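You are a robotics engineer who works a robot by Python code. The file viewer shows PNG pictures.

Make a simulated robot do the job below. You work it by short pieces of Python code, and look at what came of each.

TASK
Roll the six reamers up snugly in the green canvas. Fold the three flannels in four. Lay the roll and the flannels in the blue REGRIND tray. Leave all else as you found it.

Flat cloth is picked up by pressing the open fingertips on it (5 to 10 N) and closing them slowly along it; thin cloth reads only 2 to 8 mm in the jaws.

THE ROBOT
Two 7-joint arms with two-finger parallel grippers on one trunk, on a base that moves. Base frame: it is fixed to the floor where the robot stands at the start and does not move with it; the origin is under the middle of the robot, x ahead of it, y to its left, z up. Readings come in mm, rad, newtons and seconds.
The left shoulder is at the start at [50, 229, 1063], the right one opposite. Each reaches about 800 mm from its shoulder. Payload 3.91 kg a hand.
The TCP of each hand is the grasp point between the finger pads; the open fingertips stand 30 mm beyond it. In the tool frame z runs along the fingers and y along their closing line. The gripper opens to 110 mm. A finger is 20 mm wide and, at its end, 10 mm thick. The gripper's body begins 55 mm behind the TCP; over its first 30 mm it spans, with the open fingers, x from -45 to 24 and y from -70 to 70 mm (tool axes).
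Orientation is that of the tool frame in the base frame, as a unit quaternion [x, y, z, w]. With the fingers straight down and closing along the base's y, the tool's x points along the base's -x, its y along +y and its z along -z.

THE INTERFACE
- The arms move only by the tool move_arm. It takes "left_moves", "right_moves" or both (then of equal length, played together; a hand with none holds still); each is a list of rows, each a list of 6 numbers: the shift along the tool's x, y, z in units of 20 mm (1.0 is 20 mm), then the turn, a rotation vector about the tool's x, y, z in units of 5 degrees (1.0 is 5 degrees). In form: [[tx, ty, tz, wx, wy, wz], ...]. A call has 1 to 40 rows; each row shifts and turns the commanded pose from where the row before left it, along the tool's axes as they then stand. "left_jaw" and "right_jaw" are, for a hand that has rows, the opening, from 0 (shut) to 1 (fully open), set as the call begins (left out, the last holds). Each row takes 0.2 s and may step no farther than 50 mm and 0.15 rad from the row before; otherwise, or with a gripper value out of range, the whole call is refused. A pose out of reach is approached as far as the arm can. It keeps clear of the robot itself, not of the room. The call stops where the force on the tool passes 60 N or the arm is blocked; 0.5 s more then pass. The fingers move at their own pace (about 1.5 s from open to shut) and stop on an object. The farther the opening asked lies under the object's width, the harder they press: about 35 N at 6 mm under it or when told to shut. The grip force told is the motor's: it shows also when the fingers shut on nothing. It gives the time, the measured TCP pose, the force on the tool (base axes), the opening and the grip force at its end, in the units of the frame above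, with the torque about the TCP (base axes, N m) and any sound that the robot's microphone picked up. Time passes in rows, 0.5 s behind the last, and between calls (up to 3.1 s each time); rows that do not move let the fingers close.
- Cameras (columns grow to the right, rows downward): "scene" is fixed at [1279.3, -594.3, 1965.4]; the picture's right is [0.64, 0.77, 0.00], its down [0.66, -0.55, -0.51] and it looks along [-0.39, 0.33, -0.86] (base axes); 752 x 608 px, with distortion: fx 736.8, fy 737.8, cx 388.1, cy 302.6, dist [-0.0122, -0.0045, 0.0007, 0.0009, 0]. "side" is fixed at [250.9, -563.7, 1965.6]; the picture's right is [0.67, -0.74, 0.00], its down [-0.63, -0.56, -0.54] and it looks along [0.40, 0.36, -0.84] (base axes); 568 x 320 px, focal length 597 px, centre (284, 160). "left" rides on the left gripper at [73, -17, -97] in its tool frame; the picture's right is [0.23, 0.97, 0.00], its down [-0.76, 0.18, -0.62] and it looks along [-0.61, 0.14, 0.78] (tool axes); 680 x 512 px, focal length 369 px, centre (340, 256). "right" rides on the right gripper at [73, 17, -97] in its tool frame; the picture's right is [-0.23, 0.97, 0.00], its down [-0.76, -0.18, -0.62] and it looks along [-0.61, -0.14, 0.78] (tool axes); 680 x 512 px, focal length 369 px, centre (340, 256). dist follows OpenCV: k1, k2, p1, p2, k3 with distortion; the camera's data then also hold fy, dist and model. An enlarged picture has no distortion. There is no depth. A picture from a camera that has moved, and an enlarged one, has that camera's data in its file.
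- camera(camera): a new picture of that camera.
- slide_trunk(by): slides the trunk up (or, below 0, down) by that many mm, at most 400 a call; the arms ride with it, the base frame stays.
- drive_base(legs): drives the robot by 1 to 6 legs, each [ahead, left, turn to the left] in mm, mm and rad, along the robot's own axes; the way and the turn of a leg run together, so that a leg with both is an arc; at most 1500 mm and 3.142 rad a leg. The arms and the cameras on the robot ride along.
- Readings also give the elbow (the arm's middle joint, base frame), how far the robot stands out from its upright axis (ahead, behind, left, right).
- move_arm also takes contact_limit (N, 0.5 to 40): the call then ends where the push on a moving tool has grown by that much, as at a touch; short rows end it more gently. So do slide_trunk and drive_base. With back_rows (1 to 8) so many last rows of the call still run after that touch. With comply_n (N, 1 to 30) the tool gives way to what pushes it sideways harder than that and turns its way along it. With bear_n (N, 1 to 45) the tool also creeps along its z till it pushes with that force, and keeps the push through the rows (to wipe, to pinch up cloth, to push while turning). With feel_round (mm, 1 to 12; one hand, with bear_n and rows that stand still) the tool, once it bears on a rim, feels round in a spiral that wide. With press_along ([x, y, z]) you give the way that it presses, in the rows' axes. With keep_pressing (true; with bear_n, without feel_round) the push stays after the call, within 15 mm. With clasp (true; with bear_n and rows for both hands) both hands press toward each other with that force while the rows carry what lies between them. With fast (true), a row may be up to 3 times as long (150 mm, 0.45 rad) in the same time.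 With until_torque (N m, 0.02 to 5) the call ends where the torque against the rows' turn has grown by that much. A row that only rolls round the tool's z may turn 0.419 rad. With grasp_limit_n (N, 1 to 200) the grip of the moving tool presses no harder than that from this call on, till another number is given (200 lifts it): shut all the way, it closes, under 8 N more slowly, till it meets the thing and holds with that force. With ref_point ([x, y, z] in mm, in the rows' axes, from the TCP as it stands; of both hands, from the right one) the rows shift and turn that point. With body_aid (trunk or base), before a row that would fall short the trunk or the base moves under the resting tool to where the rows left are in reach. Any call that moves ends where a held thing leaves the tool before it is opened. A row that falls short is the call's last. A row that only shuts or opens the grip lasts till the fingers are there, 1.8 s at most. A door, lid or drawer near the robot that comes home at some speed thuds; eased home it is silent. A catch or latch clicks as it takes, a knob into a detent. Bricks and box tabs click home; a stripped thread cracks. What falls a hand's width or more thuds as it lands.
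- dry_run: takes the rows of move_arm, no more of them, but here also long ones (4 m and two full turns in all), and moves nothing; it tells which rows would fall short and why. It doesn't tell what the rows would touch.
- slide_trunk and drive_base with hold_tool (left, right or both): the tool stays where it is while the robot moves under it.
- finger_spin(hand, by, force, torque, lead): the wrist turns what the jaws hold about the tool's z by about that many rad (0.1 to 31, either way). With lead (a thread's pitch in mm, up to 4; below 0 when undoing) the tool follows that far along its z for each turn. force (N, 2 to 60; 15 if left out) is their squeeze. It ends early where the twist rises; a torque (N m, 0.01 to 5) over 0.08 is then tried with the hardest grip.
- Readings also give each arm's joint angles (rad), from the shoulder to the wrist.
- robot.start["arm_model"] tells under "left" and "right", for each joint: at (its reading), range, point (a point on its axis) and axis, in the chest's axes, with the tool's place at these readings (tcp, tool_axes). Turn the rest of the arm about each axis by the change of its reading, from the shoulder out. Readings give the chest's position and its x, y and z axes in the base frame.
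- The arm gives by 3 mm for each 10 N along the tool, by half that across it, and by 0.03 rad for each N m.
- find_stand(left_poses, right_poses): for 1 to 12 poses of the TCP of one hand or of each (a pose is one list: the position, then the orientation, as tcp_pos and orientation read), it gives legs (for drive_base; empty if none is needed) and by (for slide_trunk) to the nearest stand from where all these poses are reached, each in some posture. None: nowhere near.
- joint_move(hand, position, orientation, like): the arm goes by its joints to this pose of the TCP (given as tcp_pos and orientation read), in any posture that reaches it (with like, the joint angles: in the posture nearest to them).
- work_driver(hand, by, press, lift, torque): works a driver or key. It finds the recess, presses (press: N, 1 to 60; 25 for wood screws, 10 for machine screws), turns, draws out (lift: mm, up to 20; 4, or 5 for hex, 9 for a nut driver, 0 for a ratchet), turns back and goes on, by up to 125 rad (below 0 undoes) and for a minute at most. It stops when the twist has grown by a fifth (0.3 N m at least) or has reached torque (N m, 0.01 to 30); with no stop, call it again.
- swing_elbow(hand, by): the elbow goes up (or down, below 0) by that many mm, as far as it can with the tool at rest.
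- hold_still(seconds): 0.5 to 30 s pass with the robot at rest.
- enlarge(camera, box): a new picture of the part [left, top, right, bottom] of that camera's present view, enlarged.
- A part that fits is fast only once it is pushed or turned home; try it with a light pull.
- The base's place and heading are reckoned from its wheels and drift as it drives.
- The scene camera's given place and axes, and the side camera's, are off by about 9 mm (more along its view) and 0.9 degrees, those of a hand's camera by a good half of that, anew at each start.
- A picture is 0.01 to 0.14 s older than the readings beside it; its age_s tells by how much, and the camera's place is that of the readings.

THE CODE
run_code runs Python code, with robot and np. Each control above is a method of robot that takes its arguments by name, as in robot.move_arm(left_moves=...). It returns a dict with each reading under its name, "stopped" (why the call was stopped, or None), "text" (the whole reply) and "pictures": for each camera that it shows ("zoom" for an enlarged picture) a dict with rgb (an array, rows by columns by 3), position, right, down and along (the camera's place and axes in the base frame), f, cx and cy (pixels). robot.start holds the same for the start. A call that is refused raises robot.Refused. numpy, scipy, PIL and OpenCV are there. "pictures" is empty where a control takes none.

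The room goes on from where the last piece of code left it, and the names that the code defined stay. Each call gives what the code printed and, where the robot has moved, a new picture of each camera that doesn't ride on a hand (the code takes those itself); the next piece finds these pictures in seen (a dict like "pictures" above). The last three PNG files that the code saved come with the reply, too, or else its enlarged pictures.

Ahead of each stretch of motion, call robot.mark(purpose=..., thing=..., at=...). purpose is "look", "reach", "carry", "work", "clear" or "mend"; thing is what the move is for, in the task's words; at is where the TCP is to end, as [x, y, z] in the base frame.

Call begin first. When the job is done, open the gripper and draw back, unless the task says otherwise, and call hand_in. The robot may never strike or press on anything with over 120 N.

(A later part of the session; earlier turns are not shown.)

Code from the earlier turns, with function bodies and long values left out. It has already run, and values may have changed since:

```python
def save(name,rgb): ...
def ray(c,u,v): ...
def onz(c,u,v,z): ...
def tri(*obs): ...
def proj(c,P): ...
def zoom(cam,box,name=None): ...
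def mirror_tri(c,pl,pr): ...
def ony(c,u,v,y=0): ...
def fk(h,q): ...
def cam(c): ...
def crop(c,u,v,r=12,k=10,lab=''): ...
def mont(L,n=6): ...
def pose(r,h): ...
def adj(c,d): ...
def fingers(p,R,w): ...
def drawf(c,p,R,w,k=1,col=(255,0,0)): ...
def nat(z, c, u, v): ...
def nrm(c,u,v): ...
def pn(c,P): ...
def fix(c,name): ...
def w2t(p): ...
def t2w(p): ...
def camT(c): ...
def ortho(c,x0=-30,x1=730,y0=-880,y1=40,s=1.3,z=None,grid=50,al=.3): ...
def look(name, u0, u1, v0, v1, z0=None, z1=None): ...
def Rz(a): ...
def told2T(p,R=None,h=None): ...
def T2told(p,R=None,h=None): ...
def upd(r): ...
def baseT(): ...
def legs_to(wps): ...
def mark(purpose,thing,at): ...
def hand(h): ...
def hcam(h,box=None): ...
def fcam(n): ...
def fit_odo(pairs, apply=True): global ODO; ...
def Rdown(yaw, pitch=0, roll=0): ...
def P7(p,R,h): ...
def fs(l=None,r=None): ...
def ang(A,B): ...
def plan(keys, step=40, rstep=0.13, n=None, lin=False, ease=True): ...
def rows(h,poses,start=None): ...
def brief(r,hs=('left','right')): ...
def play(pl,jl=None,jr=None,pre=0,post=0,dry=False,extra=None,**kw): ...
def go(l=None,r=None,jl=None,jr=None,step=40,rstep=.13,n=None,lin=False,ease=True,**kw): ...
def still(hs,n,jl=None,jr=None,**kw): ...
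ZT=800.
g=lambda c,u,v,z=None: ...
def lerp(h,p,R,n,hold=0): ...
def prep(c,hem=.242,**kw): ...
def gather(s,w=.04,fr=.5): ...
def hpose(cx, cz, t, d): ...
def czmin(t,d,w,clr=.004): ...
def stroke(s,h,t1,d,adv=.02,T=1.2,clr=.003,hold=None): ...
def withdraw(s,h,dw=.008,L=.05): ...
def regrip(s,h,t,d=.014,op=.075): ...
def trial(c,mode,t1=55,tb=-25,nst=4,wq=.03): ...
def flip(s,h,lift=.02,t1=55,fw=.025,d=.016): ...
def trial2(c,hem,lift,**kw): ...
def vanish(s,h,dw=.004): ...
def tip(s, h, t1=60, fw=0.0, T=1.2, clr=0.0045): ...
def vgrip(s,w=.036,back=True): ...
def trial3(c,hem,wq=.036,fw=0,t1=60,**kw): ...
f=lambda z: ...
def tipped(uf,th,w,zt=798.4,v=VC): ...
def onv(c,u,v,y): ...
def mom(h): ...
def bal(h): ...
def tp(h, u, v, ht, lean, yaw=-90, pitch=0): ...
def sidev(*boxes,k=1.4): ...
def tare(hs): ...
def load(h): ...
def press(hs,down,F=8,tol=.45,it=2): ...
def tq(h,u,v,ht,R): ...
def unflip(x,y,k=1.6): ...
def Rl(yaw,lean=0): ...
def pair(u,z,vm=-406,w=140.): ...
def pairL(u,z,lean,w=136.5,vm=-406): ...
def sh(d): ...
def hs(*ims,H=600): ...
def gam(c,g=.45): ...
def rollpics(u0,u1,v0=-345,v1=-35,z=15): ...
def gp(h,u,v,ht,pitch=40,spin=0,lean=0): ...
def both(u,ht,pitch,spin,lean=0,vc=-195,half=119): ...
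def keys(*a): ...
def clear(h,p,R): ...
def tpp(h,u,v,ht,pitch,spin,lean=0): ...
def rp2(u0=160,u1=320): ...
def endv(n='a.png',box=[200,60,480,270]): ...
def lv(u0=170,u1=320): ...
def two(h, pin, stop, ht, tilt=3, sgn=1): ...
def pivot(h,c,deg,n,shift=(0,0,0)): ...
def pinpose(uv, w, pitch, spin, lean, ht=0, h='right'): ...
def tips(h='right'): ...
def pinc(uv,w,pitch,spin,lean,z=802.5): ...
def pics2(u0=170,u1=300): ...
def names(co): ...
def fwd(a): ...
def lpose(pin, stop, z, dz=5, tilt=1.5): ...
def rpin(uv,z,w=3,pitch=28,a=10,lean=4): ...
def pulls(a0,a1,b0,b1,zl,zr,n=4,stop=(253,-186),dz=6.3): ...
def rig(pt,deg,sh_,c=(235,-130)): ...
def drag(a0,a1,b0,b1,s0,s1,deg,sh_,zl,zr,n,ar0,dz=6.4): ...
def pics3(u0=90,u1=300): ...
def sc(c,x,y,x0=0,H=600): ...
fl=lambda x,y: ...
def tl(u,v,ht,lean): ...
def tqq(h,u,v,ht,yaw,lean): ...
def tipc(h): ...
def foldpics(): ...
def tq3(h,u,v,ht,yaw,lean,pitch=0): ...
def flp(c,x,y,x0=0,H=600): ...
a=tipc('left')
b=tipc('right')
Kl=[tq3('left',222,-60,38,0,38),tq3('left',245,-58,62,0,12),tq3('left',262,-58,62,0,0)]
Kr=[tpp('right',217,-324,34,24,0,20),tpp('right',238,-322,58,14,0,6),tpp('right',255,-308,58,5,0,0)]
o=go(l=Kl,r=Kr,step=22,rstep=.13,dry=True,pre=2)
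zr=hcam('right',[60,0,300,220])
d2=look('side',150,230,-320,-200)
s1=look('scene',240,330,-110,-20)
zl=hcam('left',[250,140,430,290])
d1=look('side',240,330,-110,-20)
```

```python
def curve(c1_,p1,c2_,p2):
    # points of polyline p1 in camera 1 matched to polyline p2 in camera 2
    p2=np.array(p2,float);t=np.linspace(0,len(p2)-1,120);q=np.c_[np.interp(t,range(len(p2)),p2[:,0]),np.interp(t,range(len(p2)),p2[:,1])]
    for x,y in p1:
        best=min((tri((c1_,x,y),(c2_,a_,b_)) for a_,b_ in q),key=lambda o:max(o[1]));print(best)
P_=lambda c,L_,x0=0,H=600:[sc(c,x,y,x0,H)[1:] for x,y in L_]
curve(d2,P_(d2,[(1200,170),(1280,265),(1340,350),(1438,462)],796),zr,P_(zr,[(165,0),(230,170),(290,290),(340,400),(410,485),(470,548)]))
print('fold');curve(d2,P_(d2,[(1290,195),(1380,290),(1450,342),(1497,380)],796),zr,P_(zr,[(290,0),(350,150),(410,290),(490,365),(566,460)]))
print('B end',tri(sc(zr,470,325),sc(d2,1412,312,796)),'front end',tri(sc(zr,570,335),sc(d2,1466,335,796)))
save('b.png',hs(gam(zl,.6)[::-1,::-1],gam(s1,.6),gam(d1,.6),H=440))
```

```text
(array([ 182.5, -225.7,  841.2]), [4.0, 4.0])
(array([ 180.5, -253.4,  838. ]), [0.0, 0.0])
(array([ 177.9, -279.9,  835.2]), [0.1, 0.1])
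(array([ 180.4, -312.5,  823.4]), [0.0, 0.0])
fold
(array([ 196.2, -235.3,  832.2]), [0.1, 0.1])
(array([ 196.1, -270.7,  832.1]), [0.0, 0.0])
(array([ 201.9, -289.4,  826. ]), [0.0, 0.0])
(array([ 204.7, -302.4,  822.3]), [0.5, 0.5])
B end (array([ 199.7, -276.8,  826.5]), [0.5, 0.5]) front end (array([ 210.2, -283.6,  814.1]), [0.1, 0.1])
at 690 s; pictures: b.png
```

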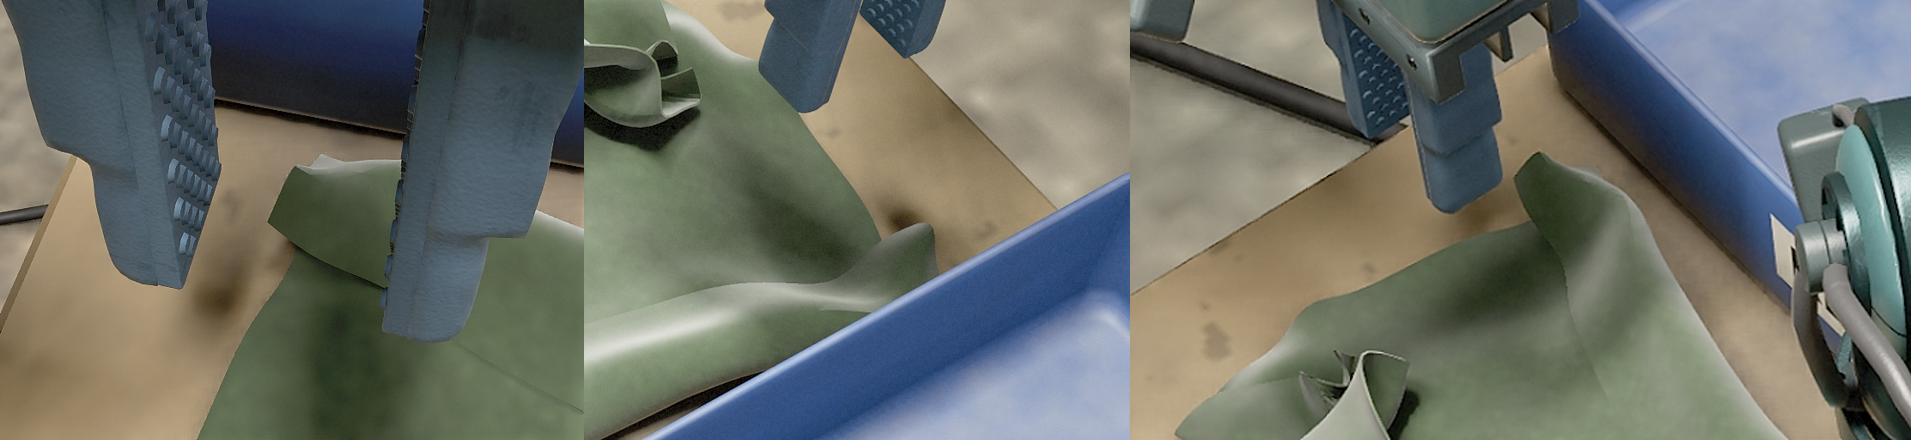

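```python
zr2=hcam('right',[300,60,460,200]);s2=look('scene',235,310,-340,-270)
save('a.png',hs(gam(zr2,.6),gam(s2,.55)))
print('L tip',tri(flp(zl,268,220,0,440),sc(d1,1514,179,1130,440)))
print('L top',tri(flp(zl,298,167,0,440),sc(d1,1538,152,1130,440),sc(s1,930,224,584,440)))
print('L fold end',tri(flp(zl,322,155,0,440),sc(d1,1597,168,1130,440)))
```

```text
L tip (array([293.5, -46. , 815. ]), [0.4, 0.4])
L top (array([299.3, -51.1, 825.9]), [0.8, 1.2, 1.0])
L fold end (array([318.1, -51.3, 805.4]), [0.9, 0.9])
at 690 s; pictures: a.png
```

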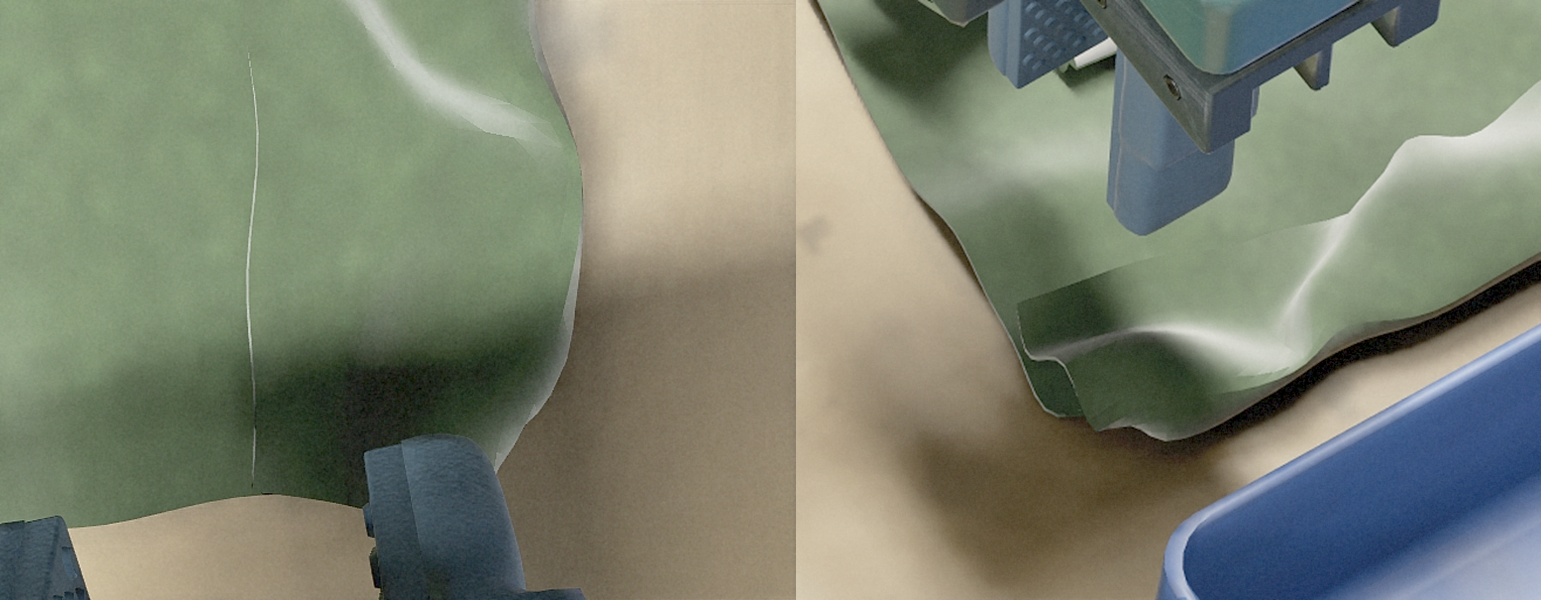

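```python
Kr=[tpp('right',205,-280,64,5,0),tpp('right',163,-246,50,4,0),tpp('right',164,-244,31,3,0)]
Kl=[tp('left',270,-55,62,0,-35),tp('left',283,-50,58,0,-70),tp('left',292,-46,48,0,-90)]
mark('work','green canvas: stroke the inner flap flat',tpp('right',226,-244,30,3,0)[0])
go(l=Kl,r=Kr,step=30,rstep=.145,jr=4,jl=26)
go(r=[tpp('right',190,-244,31,3,0),tpp('right',212,-244,30.5,3,0),tpp('right',230,-244,28,3,0)],step=11,ease=False)
save('a.png',hs(gam(hcam('left'),.6),gam(hcam('right'),.6)))
save('b.png',hs(gam(look('scene',130,320,-340,-20),.6),gam(look('side',130,320,-340,-20),.6)))
```

```text
left [292.  -45.1 875.4] z [-0.01, -0.0, -1.0] F [0.3 0.1 0.7] w 25.8 g 0.0
right [ 164.5 -245.2  862.6] z [0.0, 0.05, -1.0] F [-0.4 -0.1  0.6] w 3.3 g 0.1
t 692.7 ["left joints allow a turn about the tool's z of: [1.745, -4.189]", "right joints allow a turn about the tool's z of: [3.316, -2.793]", 'stops so far: 1']
right [ 230.  -245.2  860.5] z [0.0, 0.05, -1.0] F [-0.4  0.3  0.4] w 3.3 g 0.1
t 694.3 ["right joints allow a turn about the tool's z of: [3.491, -2.618]", 'stops so far: 1']
at 694 s; pictures: scene, side, a.png, b.png
```

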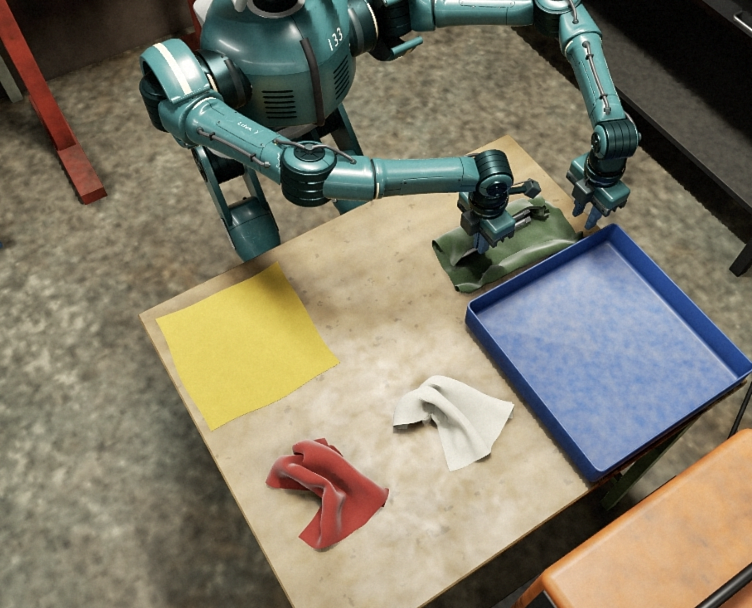

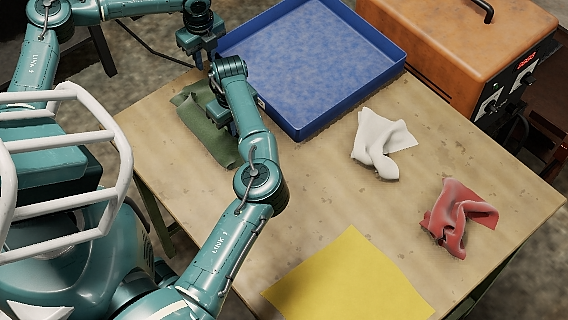

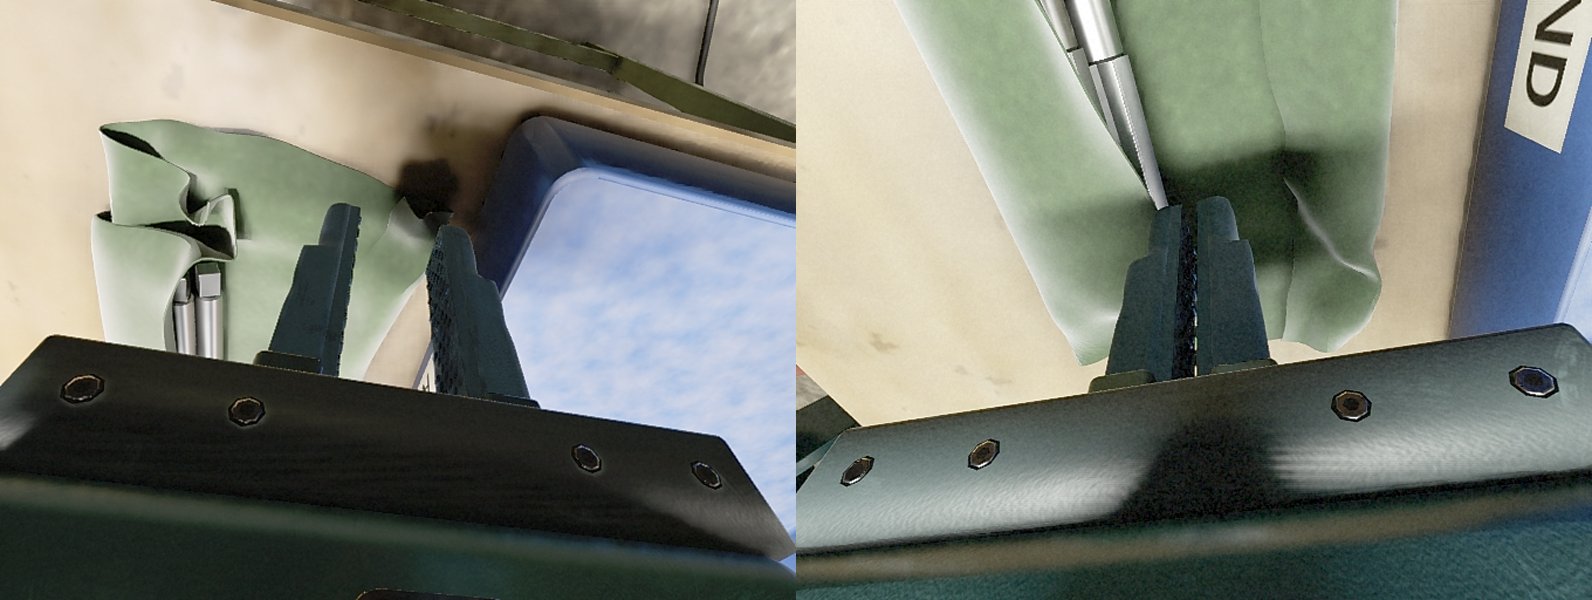

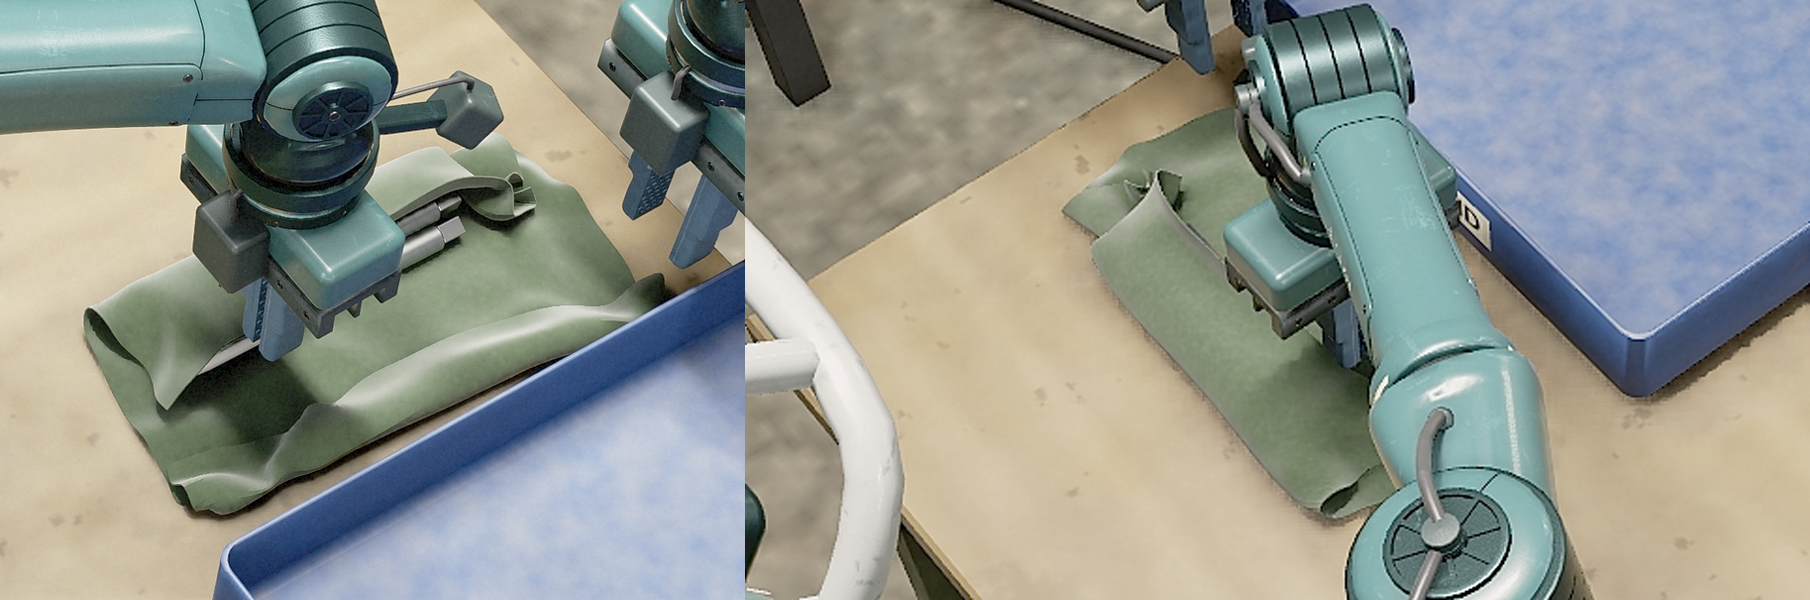

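```python
Kr=[tpp('right',222,-225,52,8,0),tpp('right',180,-160,56,16,0),tpp('right',168,-140,34,20,0),tpp('right',195,-138,32,20,0),tpp('right',226,-138,27,20,0)]
o=go(r=Kr,step=20,dry=True)
Kr2=[tpp('right',236,-175,50,14,0),tp('right',255,-255,52,0,-145),tp('right',262,-294,32,0,-180)]
if 'every row' in o['text']:
    go(r=Kr,step=20)
    o=go(r=Kr2,step=30,rstep=.145,dry=True)
    if 'every row' in o['text']:
        mark('reach','green canvas: far corners',Kr2[-1][0])
        go(r=Kr2,step=30,rstep=.145,jr=38)
    cl=hcam('left');cr=hcam('right');zl=hcam('left',[260,100,440,240])
    save('a.png',hs(gam(zl,.5),gam({'rgb':ortho(cr,220,320,-345,-235,6,ZT+5,10,.12)},.7)))
    save('b.png',hs(gam(look('scene',130,320,-340,-20),.6),gam(look('side',130,320,-340,-20),.6)))
```

```text
12 rows: right hand would fall short: row 11, 12 (row 11: joint 2 at its end (1 is at the shoulder); short by 15.0 mm and 0.0 rad; no clear posture reaches the last pose from here; it does with the base 100.0 mm ahead and 0.0 to the left; it does with the tool turned by [0.262, -0.035, 0.0] rad about the base axes; with body_aid the robot looks for a place from which the rows are in reach)
at 694 s; pictures: scene, side
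```

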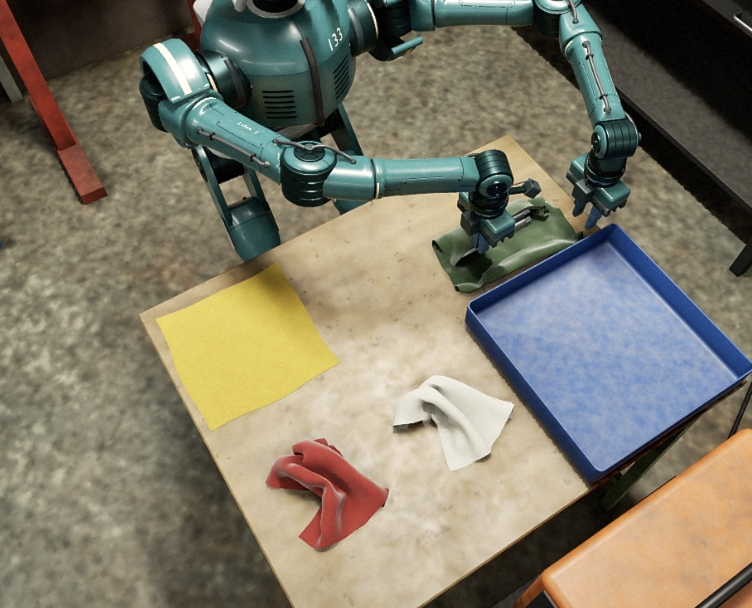

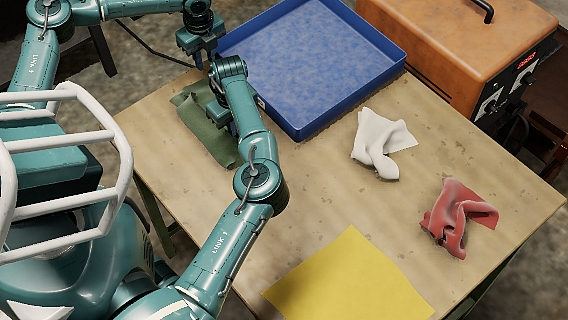

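```python
Kr=[tpp('right',222,-225,54,11,0),tpp('right',180,-165,58,24,0),tpp('right',168,-142,37,31,0),tpp('right',195,-140,35,32,0),tpp('right',226,-140,30,33,0)]
Kr2=[tpp('right',236,-180,52,24,0),tp('right',252,-262,54,0,-145),tp('right',262,-294,32,0,-180)]
o=go(r=Kr+Kr2,step=24,rstep=.145,dry=True)
if 'every row' in o['text']:
    go(r=Kr,step=20)
    mark('reach','green canvas: far corners',Kr2[-1][0])
    go(r=Kr2,step=30,rstep=.145,jr=38)
    cl=hcam('left');cr=hcam('right');zl=hcam('left',[260,100,440,240])
    save('a.png',hs(gam(zl,.5),gam({'rgb':ortho(cr,220,320,-345,-235,6,ZT+5,10,.12)},.7)))
    save('b.png',hs(gam(look('scene',130,320,-340,-20),.6),gam(look('side',130,320,-340,-20),.6)))
```

```text
25 rows: every row is in reach
right [ 225.8 -156.8  857.6] z [-0.0, 0.54, -0.84] F [-0.6  0.1  0.5] w 3.3 g 0.1
t 696.9 ["right joints allow a turn about the tool's z of: [3.491, -2.443]", 'stops so far: 1']
right [ 261.4 -293.6  865. ] z [-0.0, 0.01, -1.0] F [-0.4  0.1  0.4] w 38.4 g 0.1
t 700.3 ["right joints allow a turn about the tool's z of: [1.92, -4.014]", 'stops so far: 1']
at 700 s; pictures: scene, side, a.png, b.png
```

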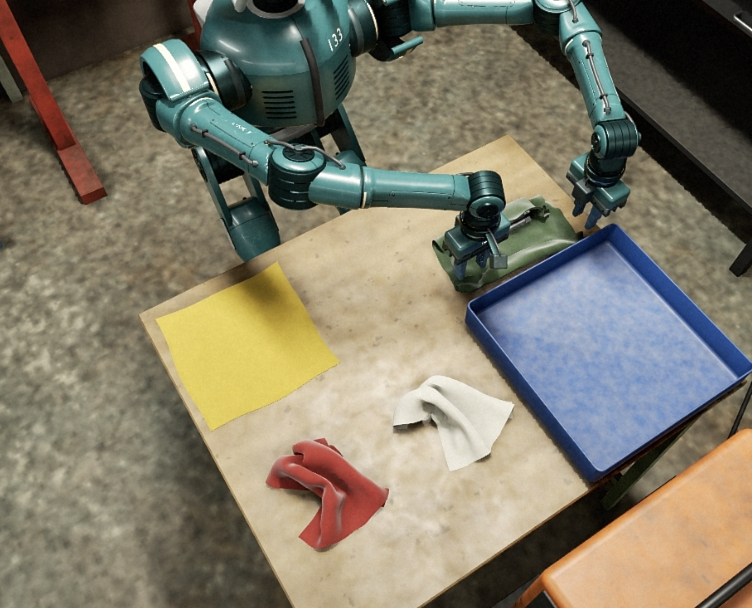

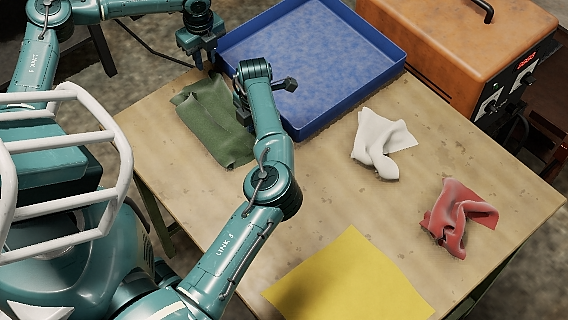

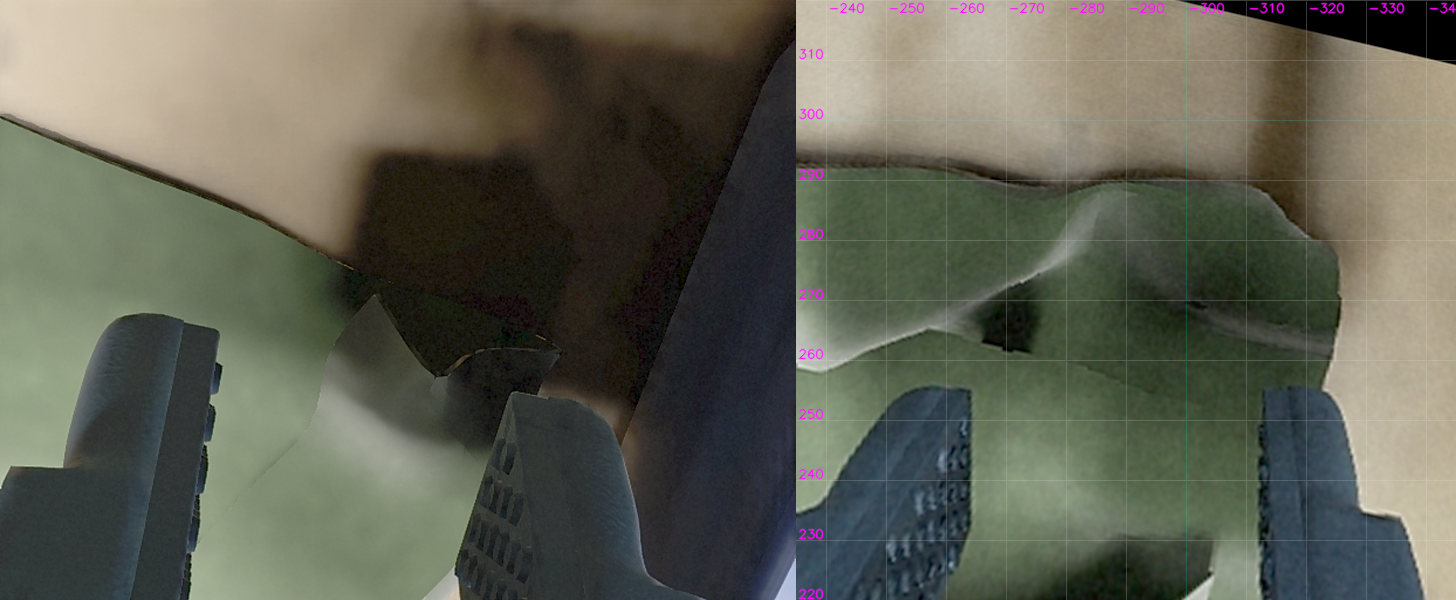

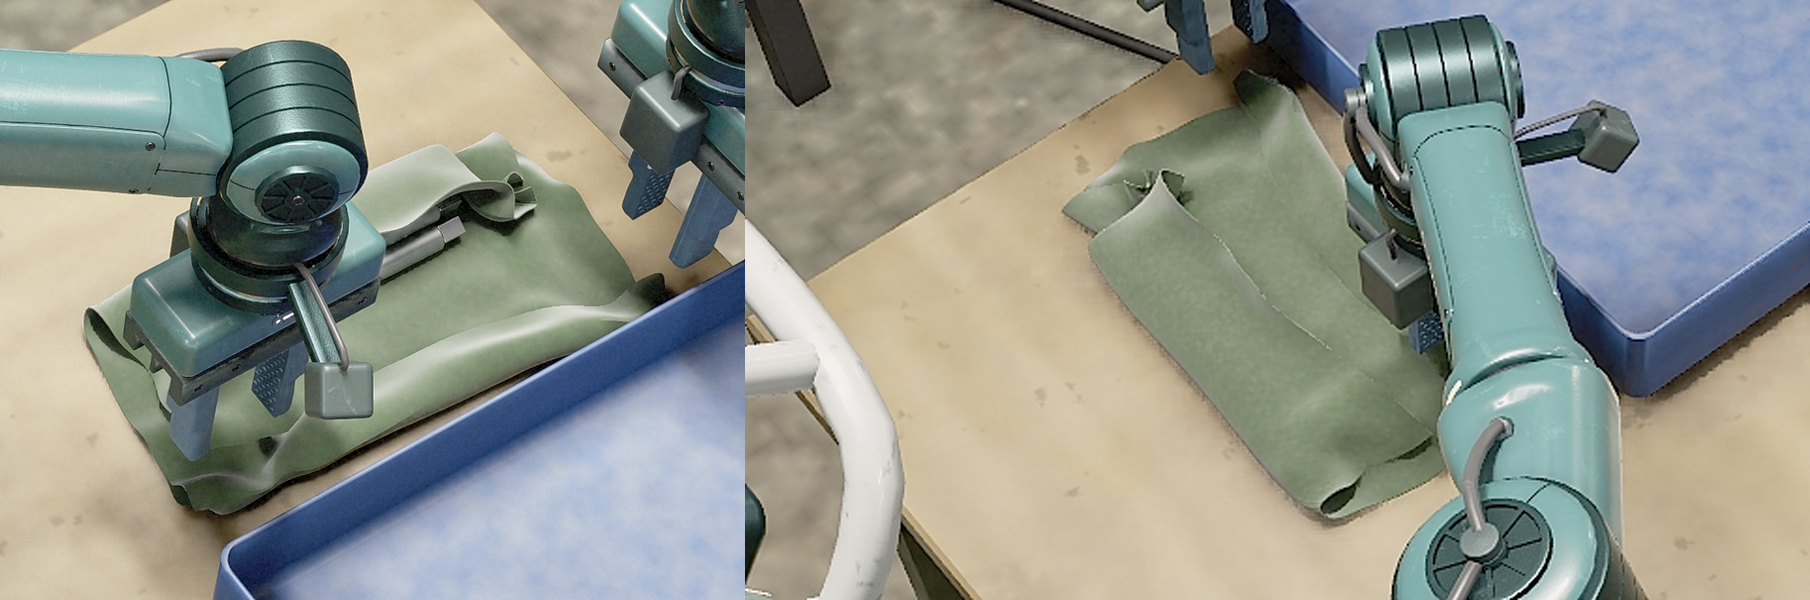

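```python
Kl=[tp('left',295,-48,28,0,-90),tp('left',296,-49,8,0,-90)]
Kr=[tp('right',266,-293,18,0,-180),tp('right',267,-293,4,0,-180)]
go(l=Kl,r=Kr,step=16,jl=22,jr=35)
press(['right'],4,F=7)
save('a.png',hs(gam(hcam('left',[220,60,460,250]),.5),gam(hcam('right',[200,60,480,270]),.6)))
mark('work','green canvas: pinch the far corners',hand('right')[0])
r=upd(robot.move_arm(right_moves=sh(-10),right_jaw=0,bear_n=7));brief(r,['right'])
r=still(['left'],3,jl=0)
save('b.png',hs(gam(hcam('left',[220,60,460,250]),.5),gam(hcam('right',[200,60,480,270]),.6)))
```

```text
left [296.5 -48.8 836.2] z [0.0, -0.0, -1.0] F [0.4 0.4 0.6] w 21.9 g 0.0
right [ 267.3 -293.   836.1] z [0.01, 0.0, -1.0] F [-0.6  0.2  1.1] w 35.4 g 0.1
t 701.3 ["left joints allow a turn about the tool's z of: [1.745, -4.189]", "right joints allow a turn about the tool's z of: [1.92, -4.014]", 'stops so far: 1']
right [ 267.1 -293.   833.8] z [0.01, 0.0, -1.0] F [-0.3  0.8  6.6] w 35.4 g 0.1
t 702.7 ["right joints allow a turn about the tool's z of: [1.92, -4.014]", 'stops so far: 1']
right balance 0.15 N 5.5 corr 0
right [ 268.4 -284.4  835.5] z [0.01, -0.01, -1.0] F [ 0.6 -1.1  7. ] w 3.0 g 5.3
t 704.3 ["right joints allow a turn about the tool's z of: [1.92, -4.014]", 'stops so far: 1']
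left [295.9 -48.8 837.7] z [0.0, -0.0, -1.0] F [0.5 0.2 1.4] w 1.5 g 34.8
t 705.5 ["left joints allow a turn about the tool's z of: [1.745, -4.189]", 'stops so far: 1']
at 706 s; pictures: scene, side, a.png, b.png
```

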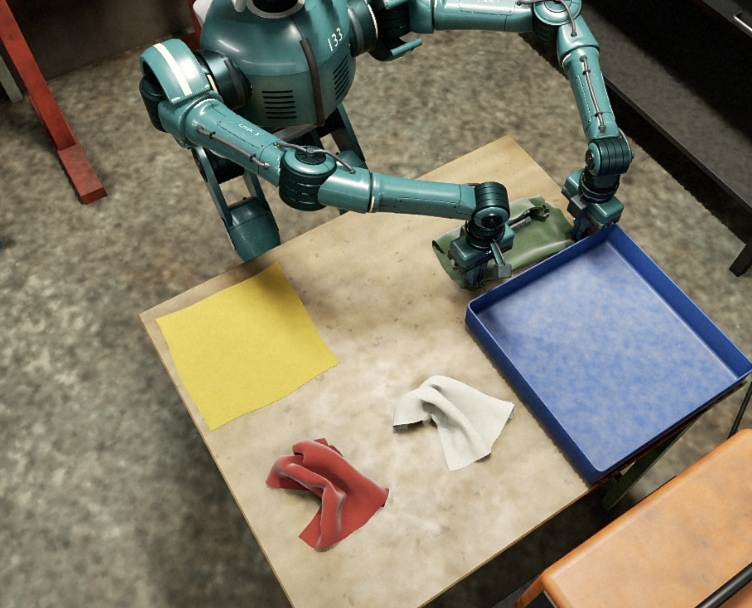

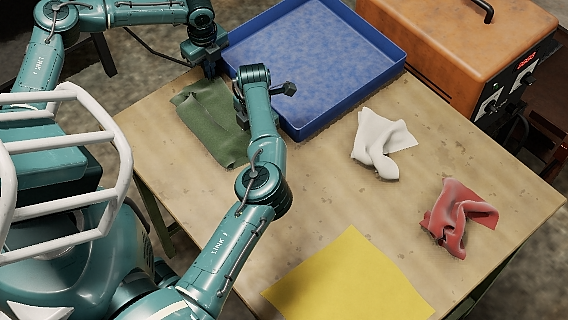

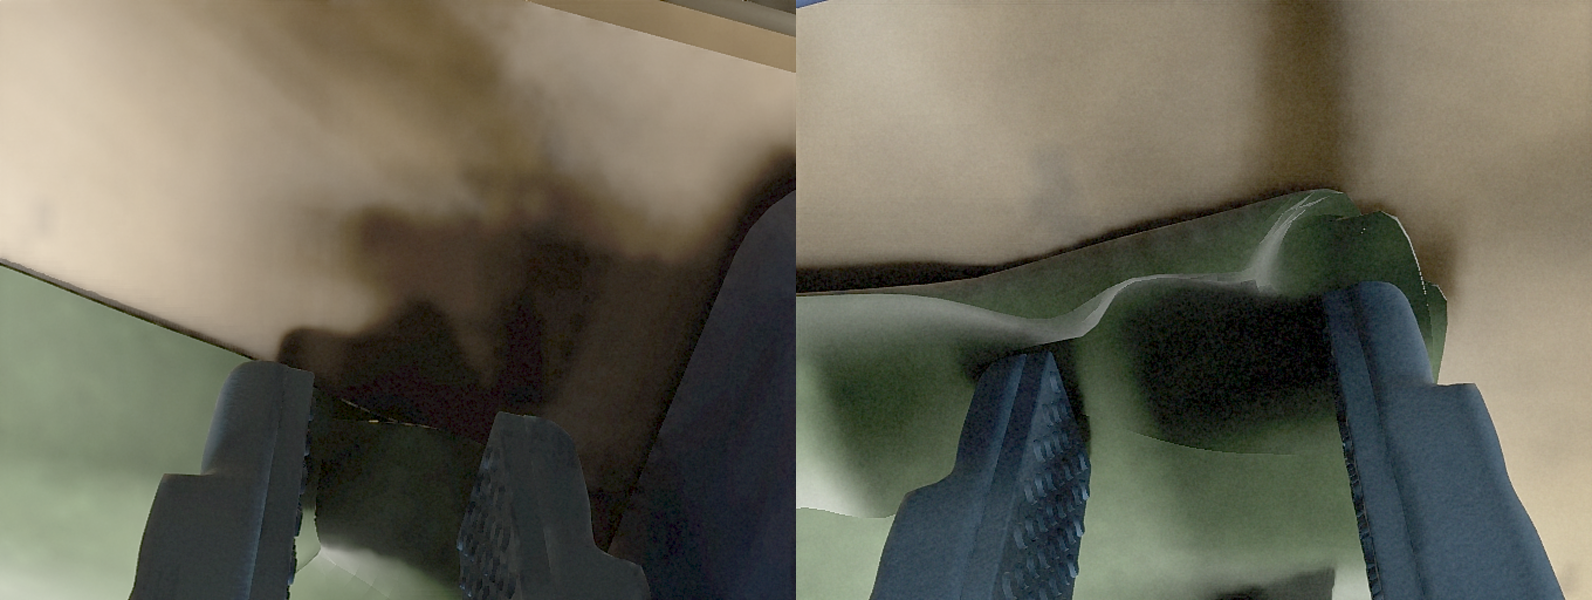

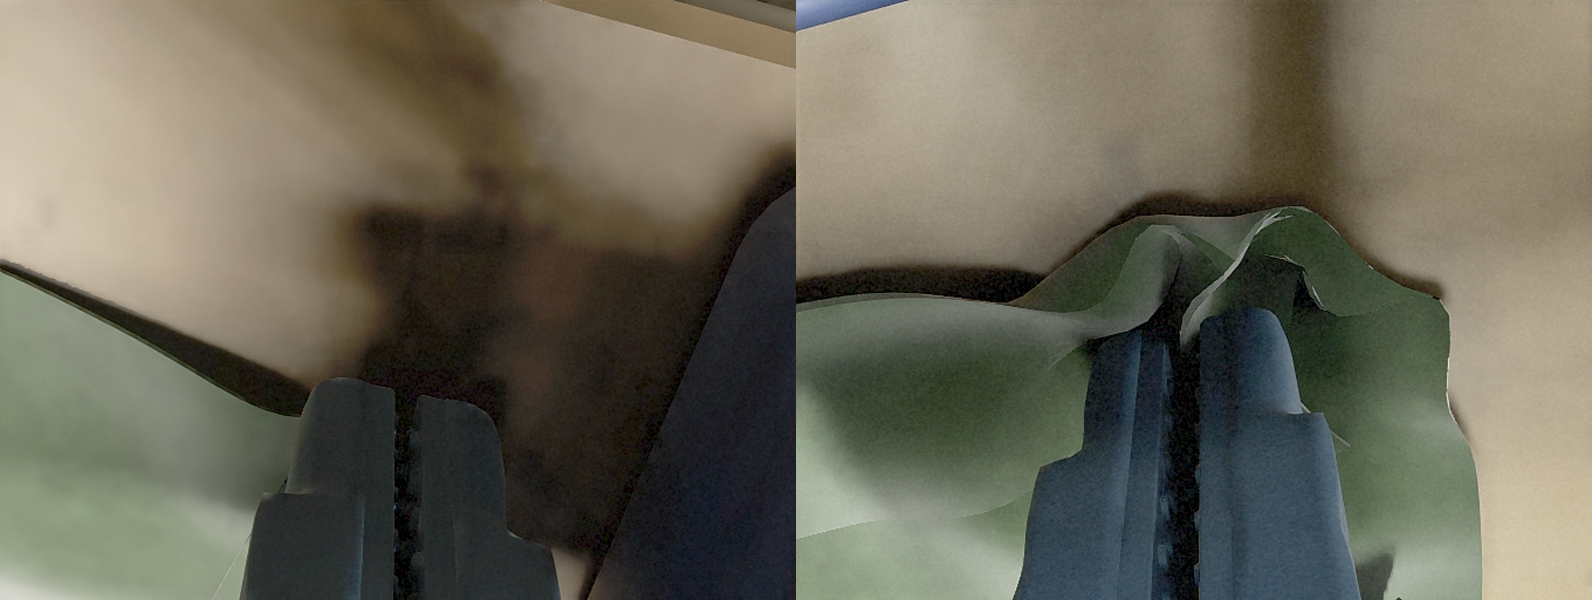

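```python
Kl=[tp('left',293,-52,30,0,-90),tp('left',272,-56,72,0,-90)]
Kr=[tp('right',270,-284,30,0,-180),tp('right',264,-288,72,0,-180)]
mark('work','green canvas: wrap the long flap over the reamers',tp('left',150,-60,20,0,-90)[0])
go(l=Kl,r=Kr,step=16);print(tipc('left'),tipc('right'))
def foldpics(u0=130,u1=320):
    save('a.png',hs(gam(hcam('left'),.6),gam(hcam('right'),.6)))
    save('b.png',hs(gam(look('scene',u0,u1,-340,-20,ZT,ZT+60),.6),gam(look('side',u0,u1,-340,-20,ZT,ZT+60),.6)))
foldpics()
```

```text
left [272.2 -56.8 899.9] z [0.0, 0.01, -1.0] F [0.7 0.2 0.4] w 1.5 g 35.0
right [ 262.9 -286.9  901.2] z [0.0, -0.0, -1.0] F [-0.8 -0.3  0. ] w 1.8 g 35.3
t 707.1 ["left joints allow a turn about the tool's z of: [1.92, -4.189]", "right joints allow a turn about the tool's z of: [1.92, -4.014]", 'stops so far: 1']
[272.3 -56.6  71.3] [ 262.9 -286.9   68.7]
at 709 s; pictures: scene, side, a.png, b.png
```

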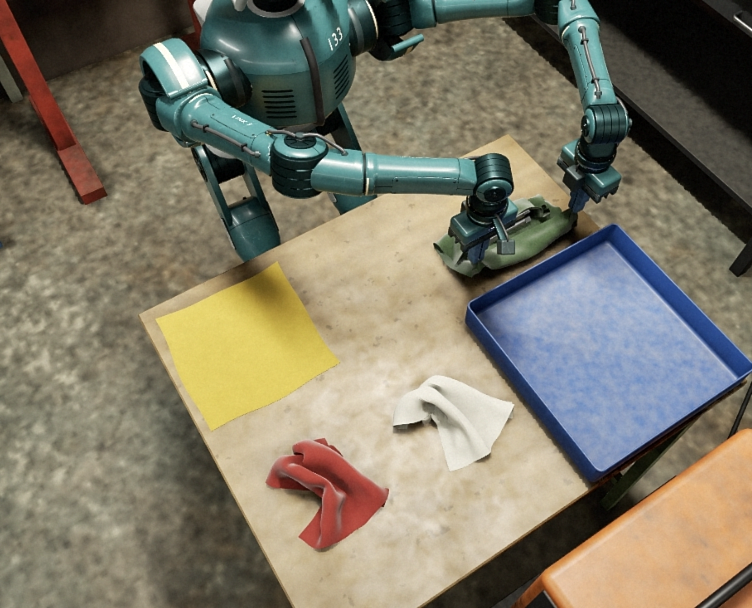

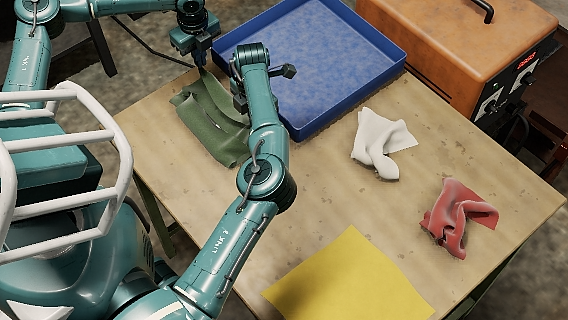

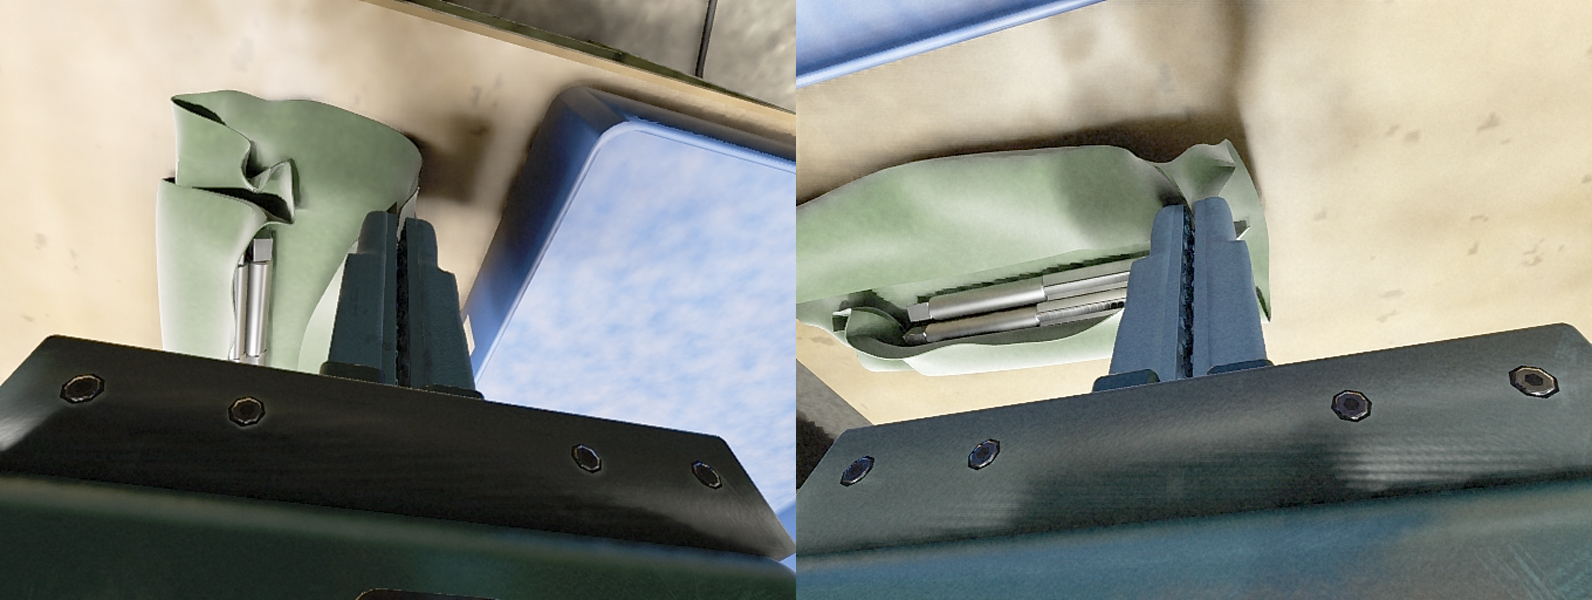

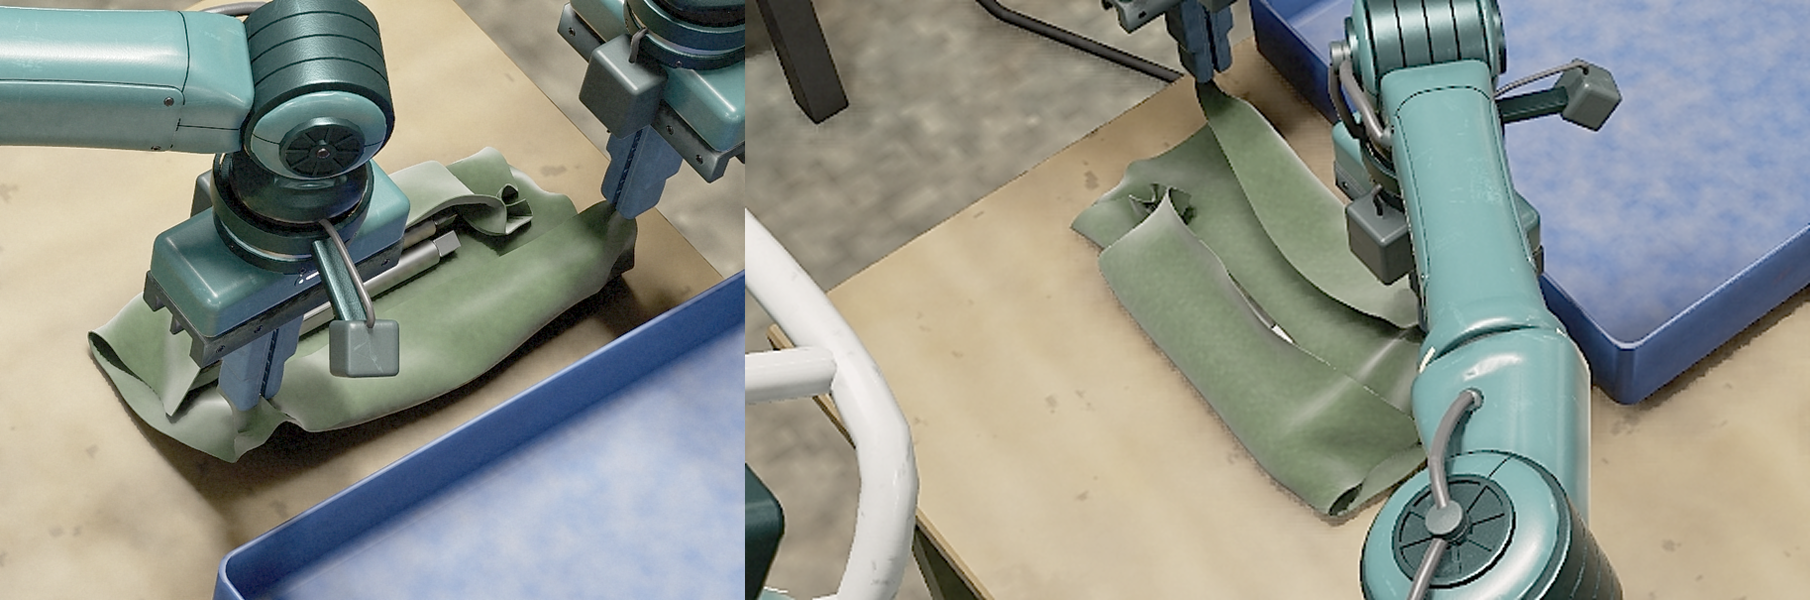

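```python
s2=look('scene',150,290,-335,-250,ZT,ZT+70);zr=hcam('right',[260,90,430,290])
save('a.png',hs(gam(s2,.55),gam(zr,.6)))
save('b.png',gam(look('side',150,290,-335,-200,ZT,ZT+70),.55))
```

```text
at 714 s; pictures: a.png, b.png
```

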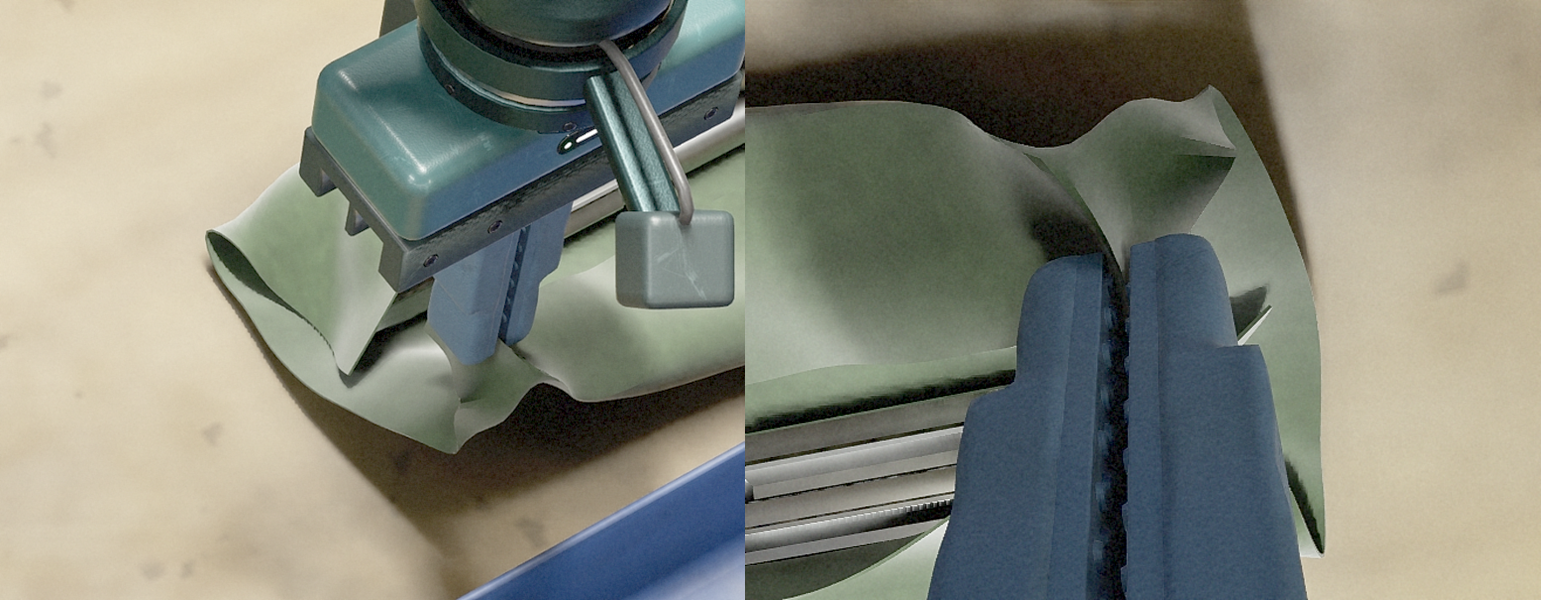

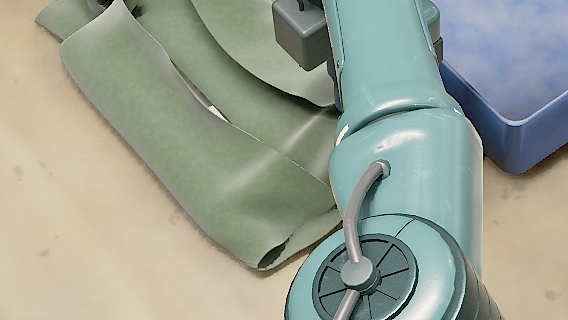

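```python
print(tri(sc(s2,455,452),sc(zr,1213,87,745)),tri(sc(s2,458,400),sc(zr,1234,153,745)),tri(sc(s2,207,235),sc(zr,1323,553,745)))
print(tri(sc(s2,548,382),sc(zr,1045,147,745)),tri(sc(s2,580,400),sc(zr,935,105,745)))
```

```text
(array([ 275.3, -300.5,  833.7]), [0.0, 0.0]) (array([ 274.7, -301.9,  859.7]), [0.6, 0.6]) (array([ 159.9, -306. ,  809.2]), [0.5, 0.5])
(array([ 283.9, -279.2,  864.1]), [0.8, 0.8]) (array([ 283.1, -262. ,  839.3]), [0.6, 0.6])
at 714 s; pictures: none, as the robot has not moved
```

```python
Kl=[tp('left',245,-54,84,0,-90),tp('left',205,-53,86,0,-90),tp('left',175,-52.5,76,0,-90)]
Kr=[tp('right',242,-290,84,0,-180),tp('right',203,-293,86,0,-180),tp('right',173,-294.5,76,0,-180)]
go(l=Kl,r=Kr,step=16);print(tipc('left'),tipc('right'));foldpics(110,290)
```

```text
left [175.3 -51.9 904.2] z [-0.0, -0.0, -1.0] F [ 0.5 -0.   0.5] w 1.5 g 35.0
right [ 172.9 -294.9  908.6] z [-0.01, 0.01, -1.0] F [-0.4 -0.2  0.3] w 1.8 g 34.4
t 719.4 ["left joints allow a turn about the tool's z of: [1.92, -4.014]", "right joints allow a turn about the tool's z of: [1.92, -4.363]", 'stops so far: 1']
[175.2 -52.   75.6] [ 172.7 -294.7   76.1]
at 722 s; pictures: scene, side, a.png, b.png
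```

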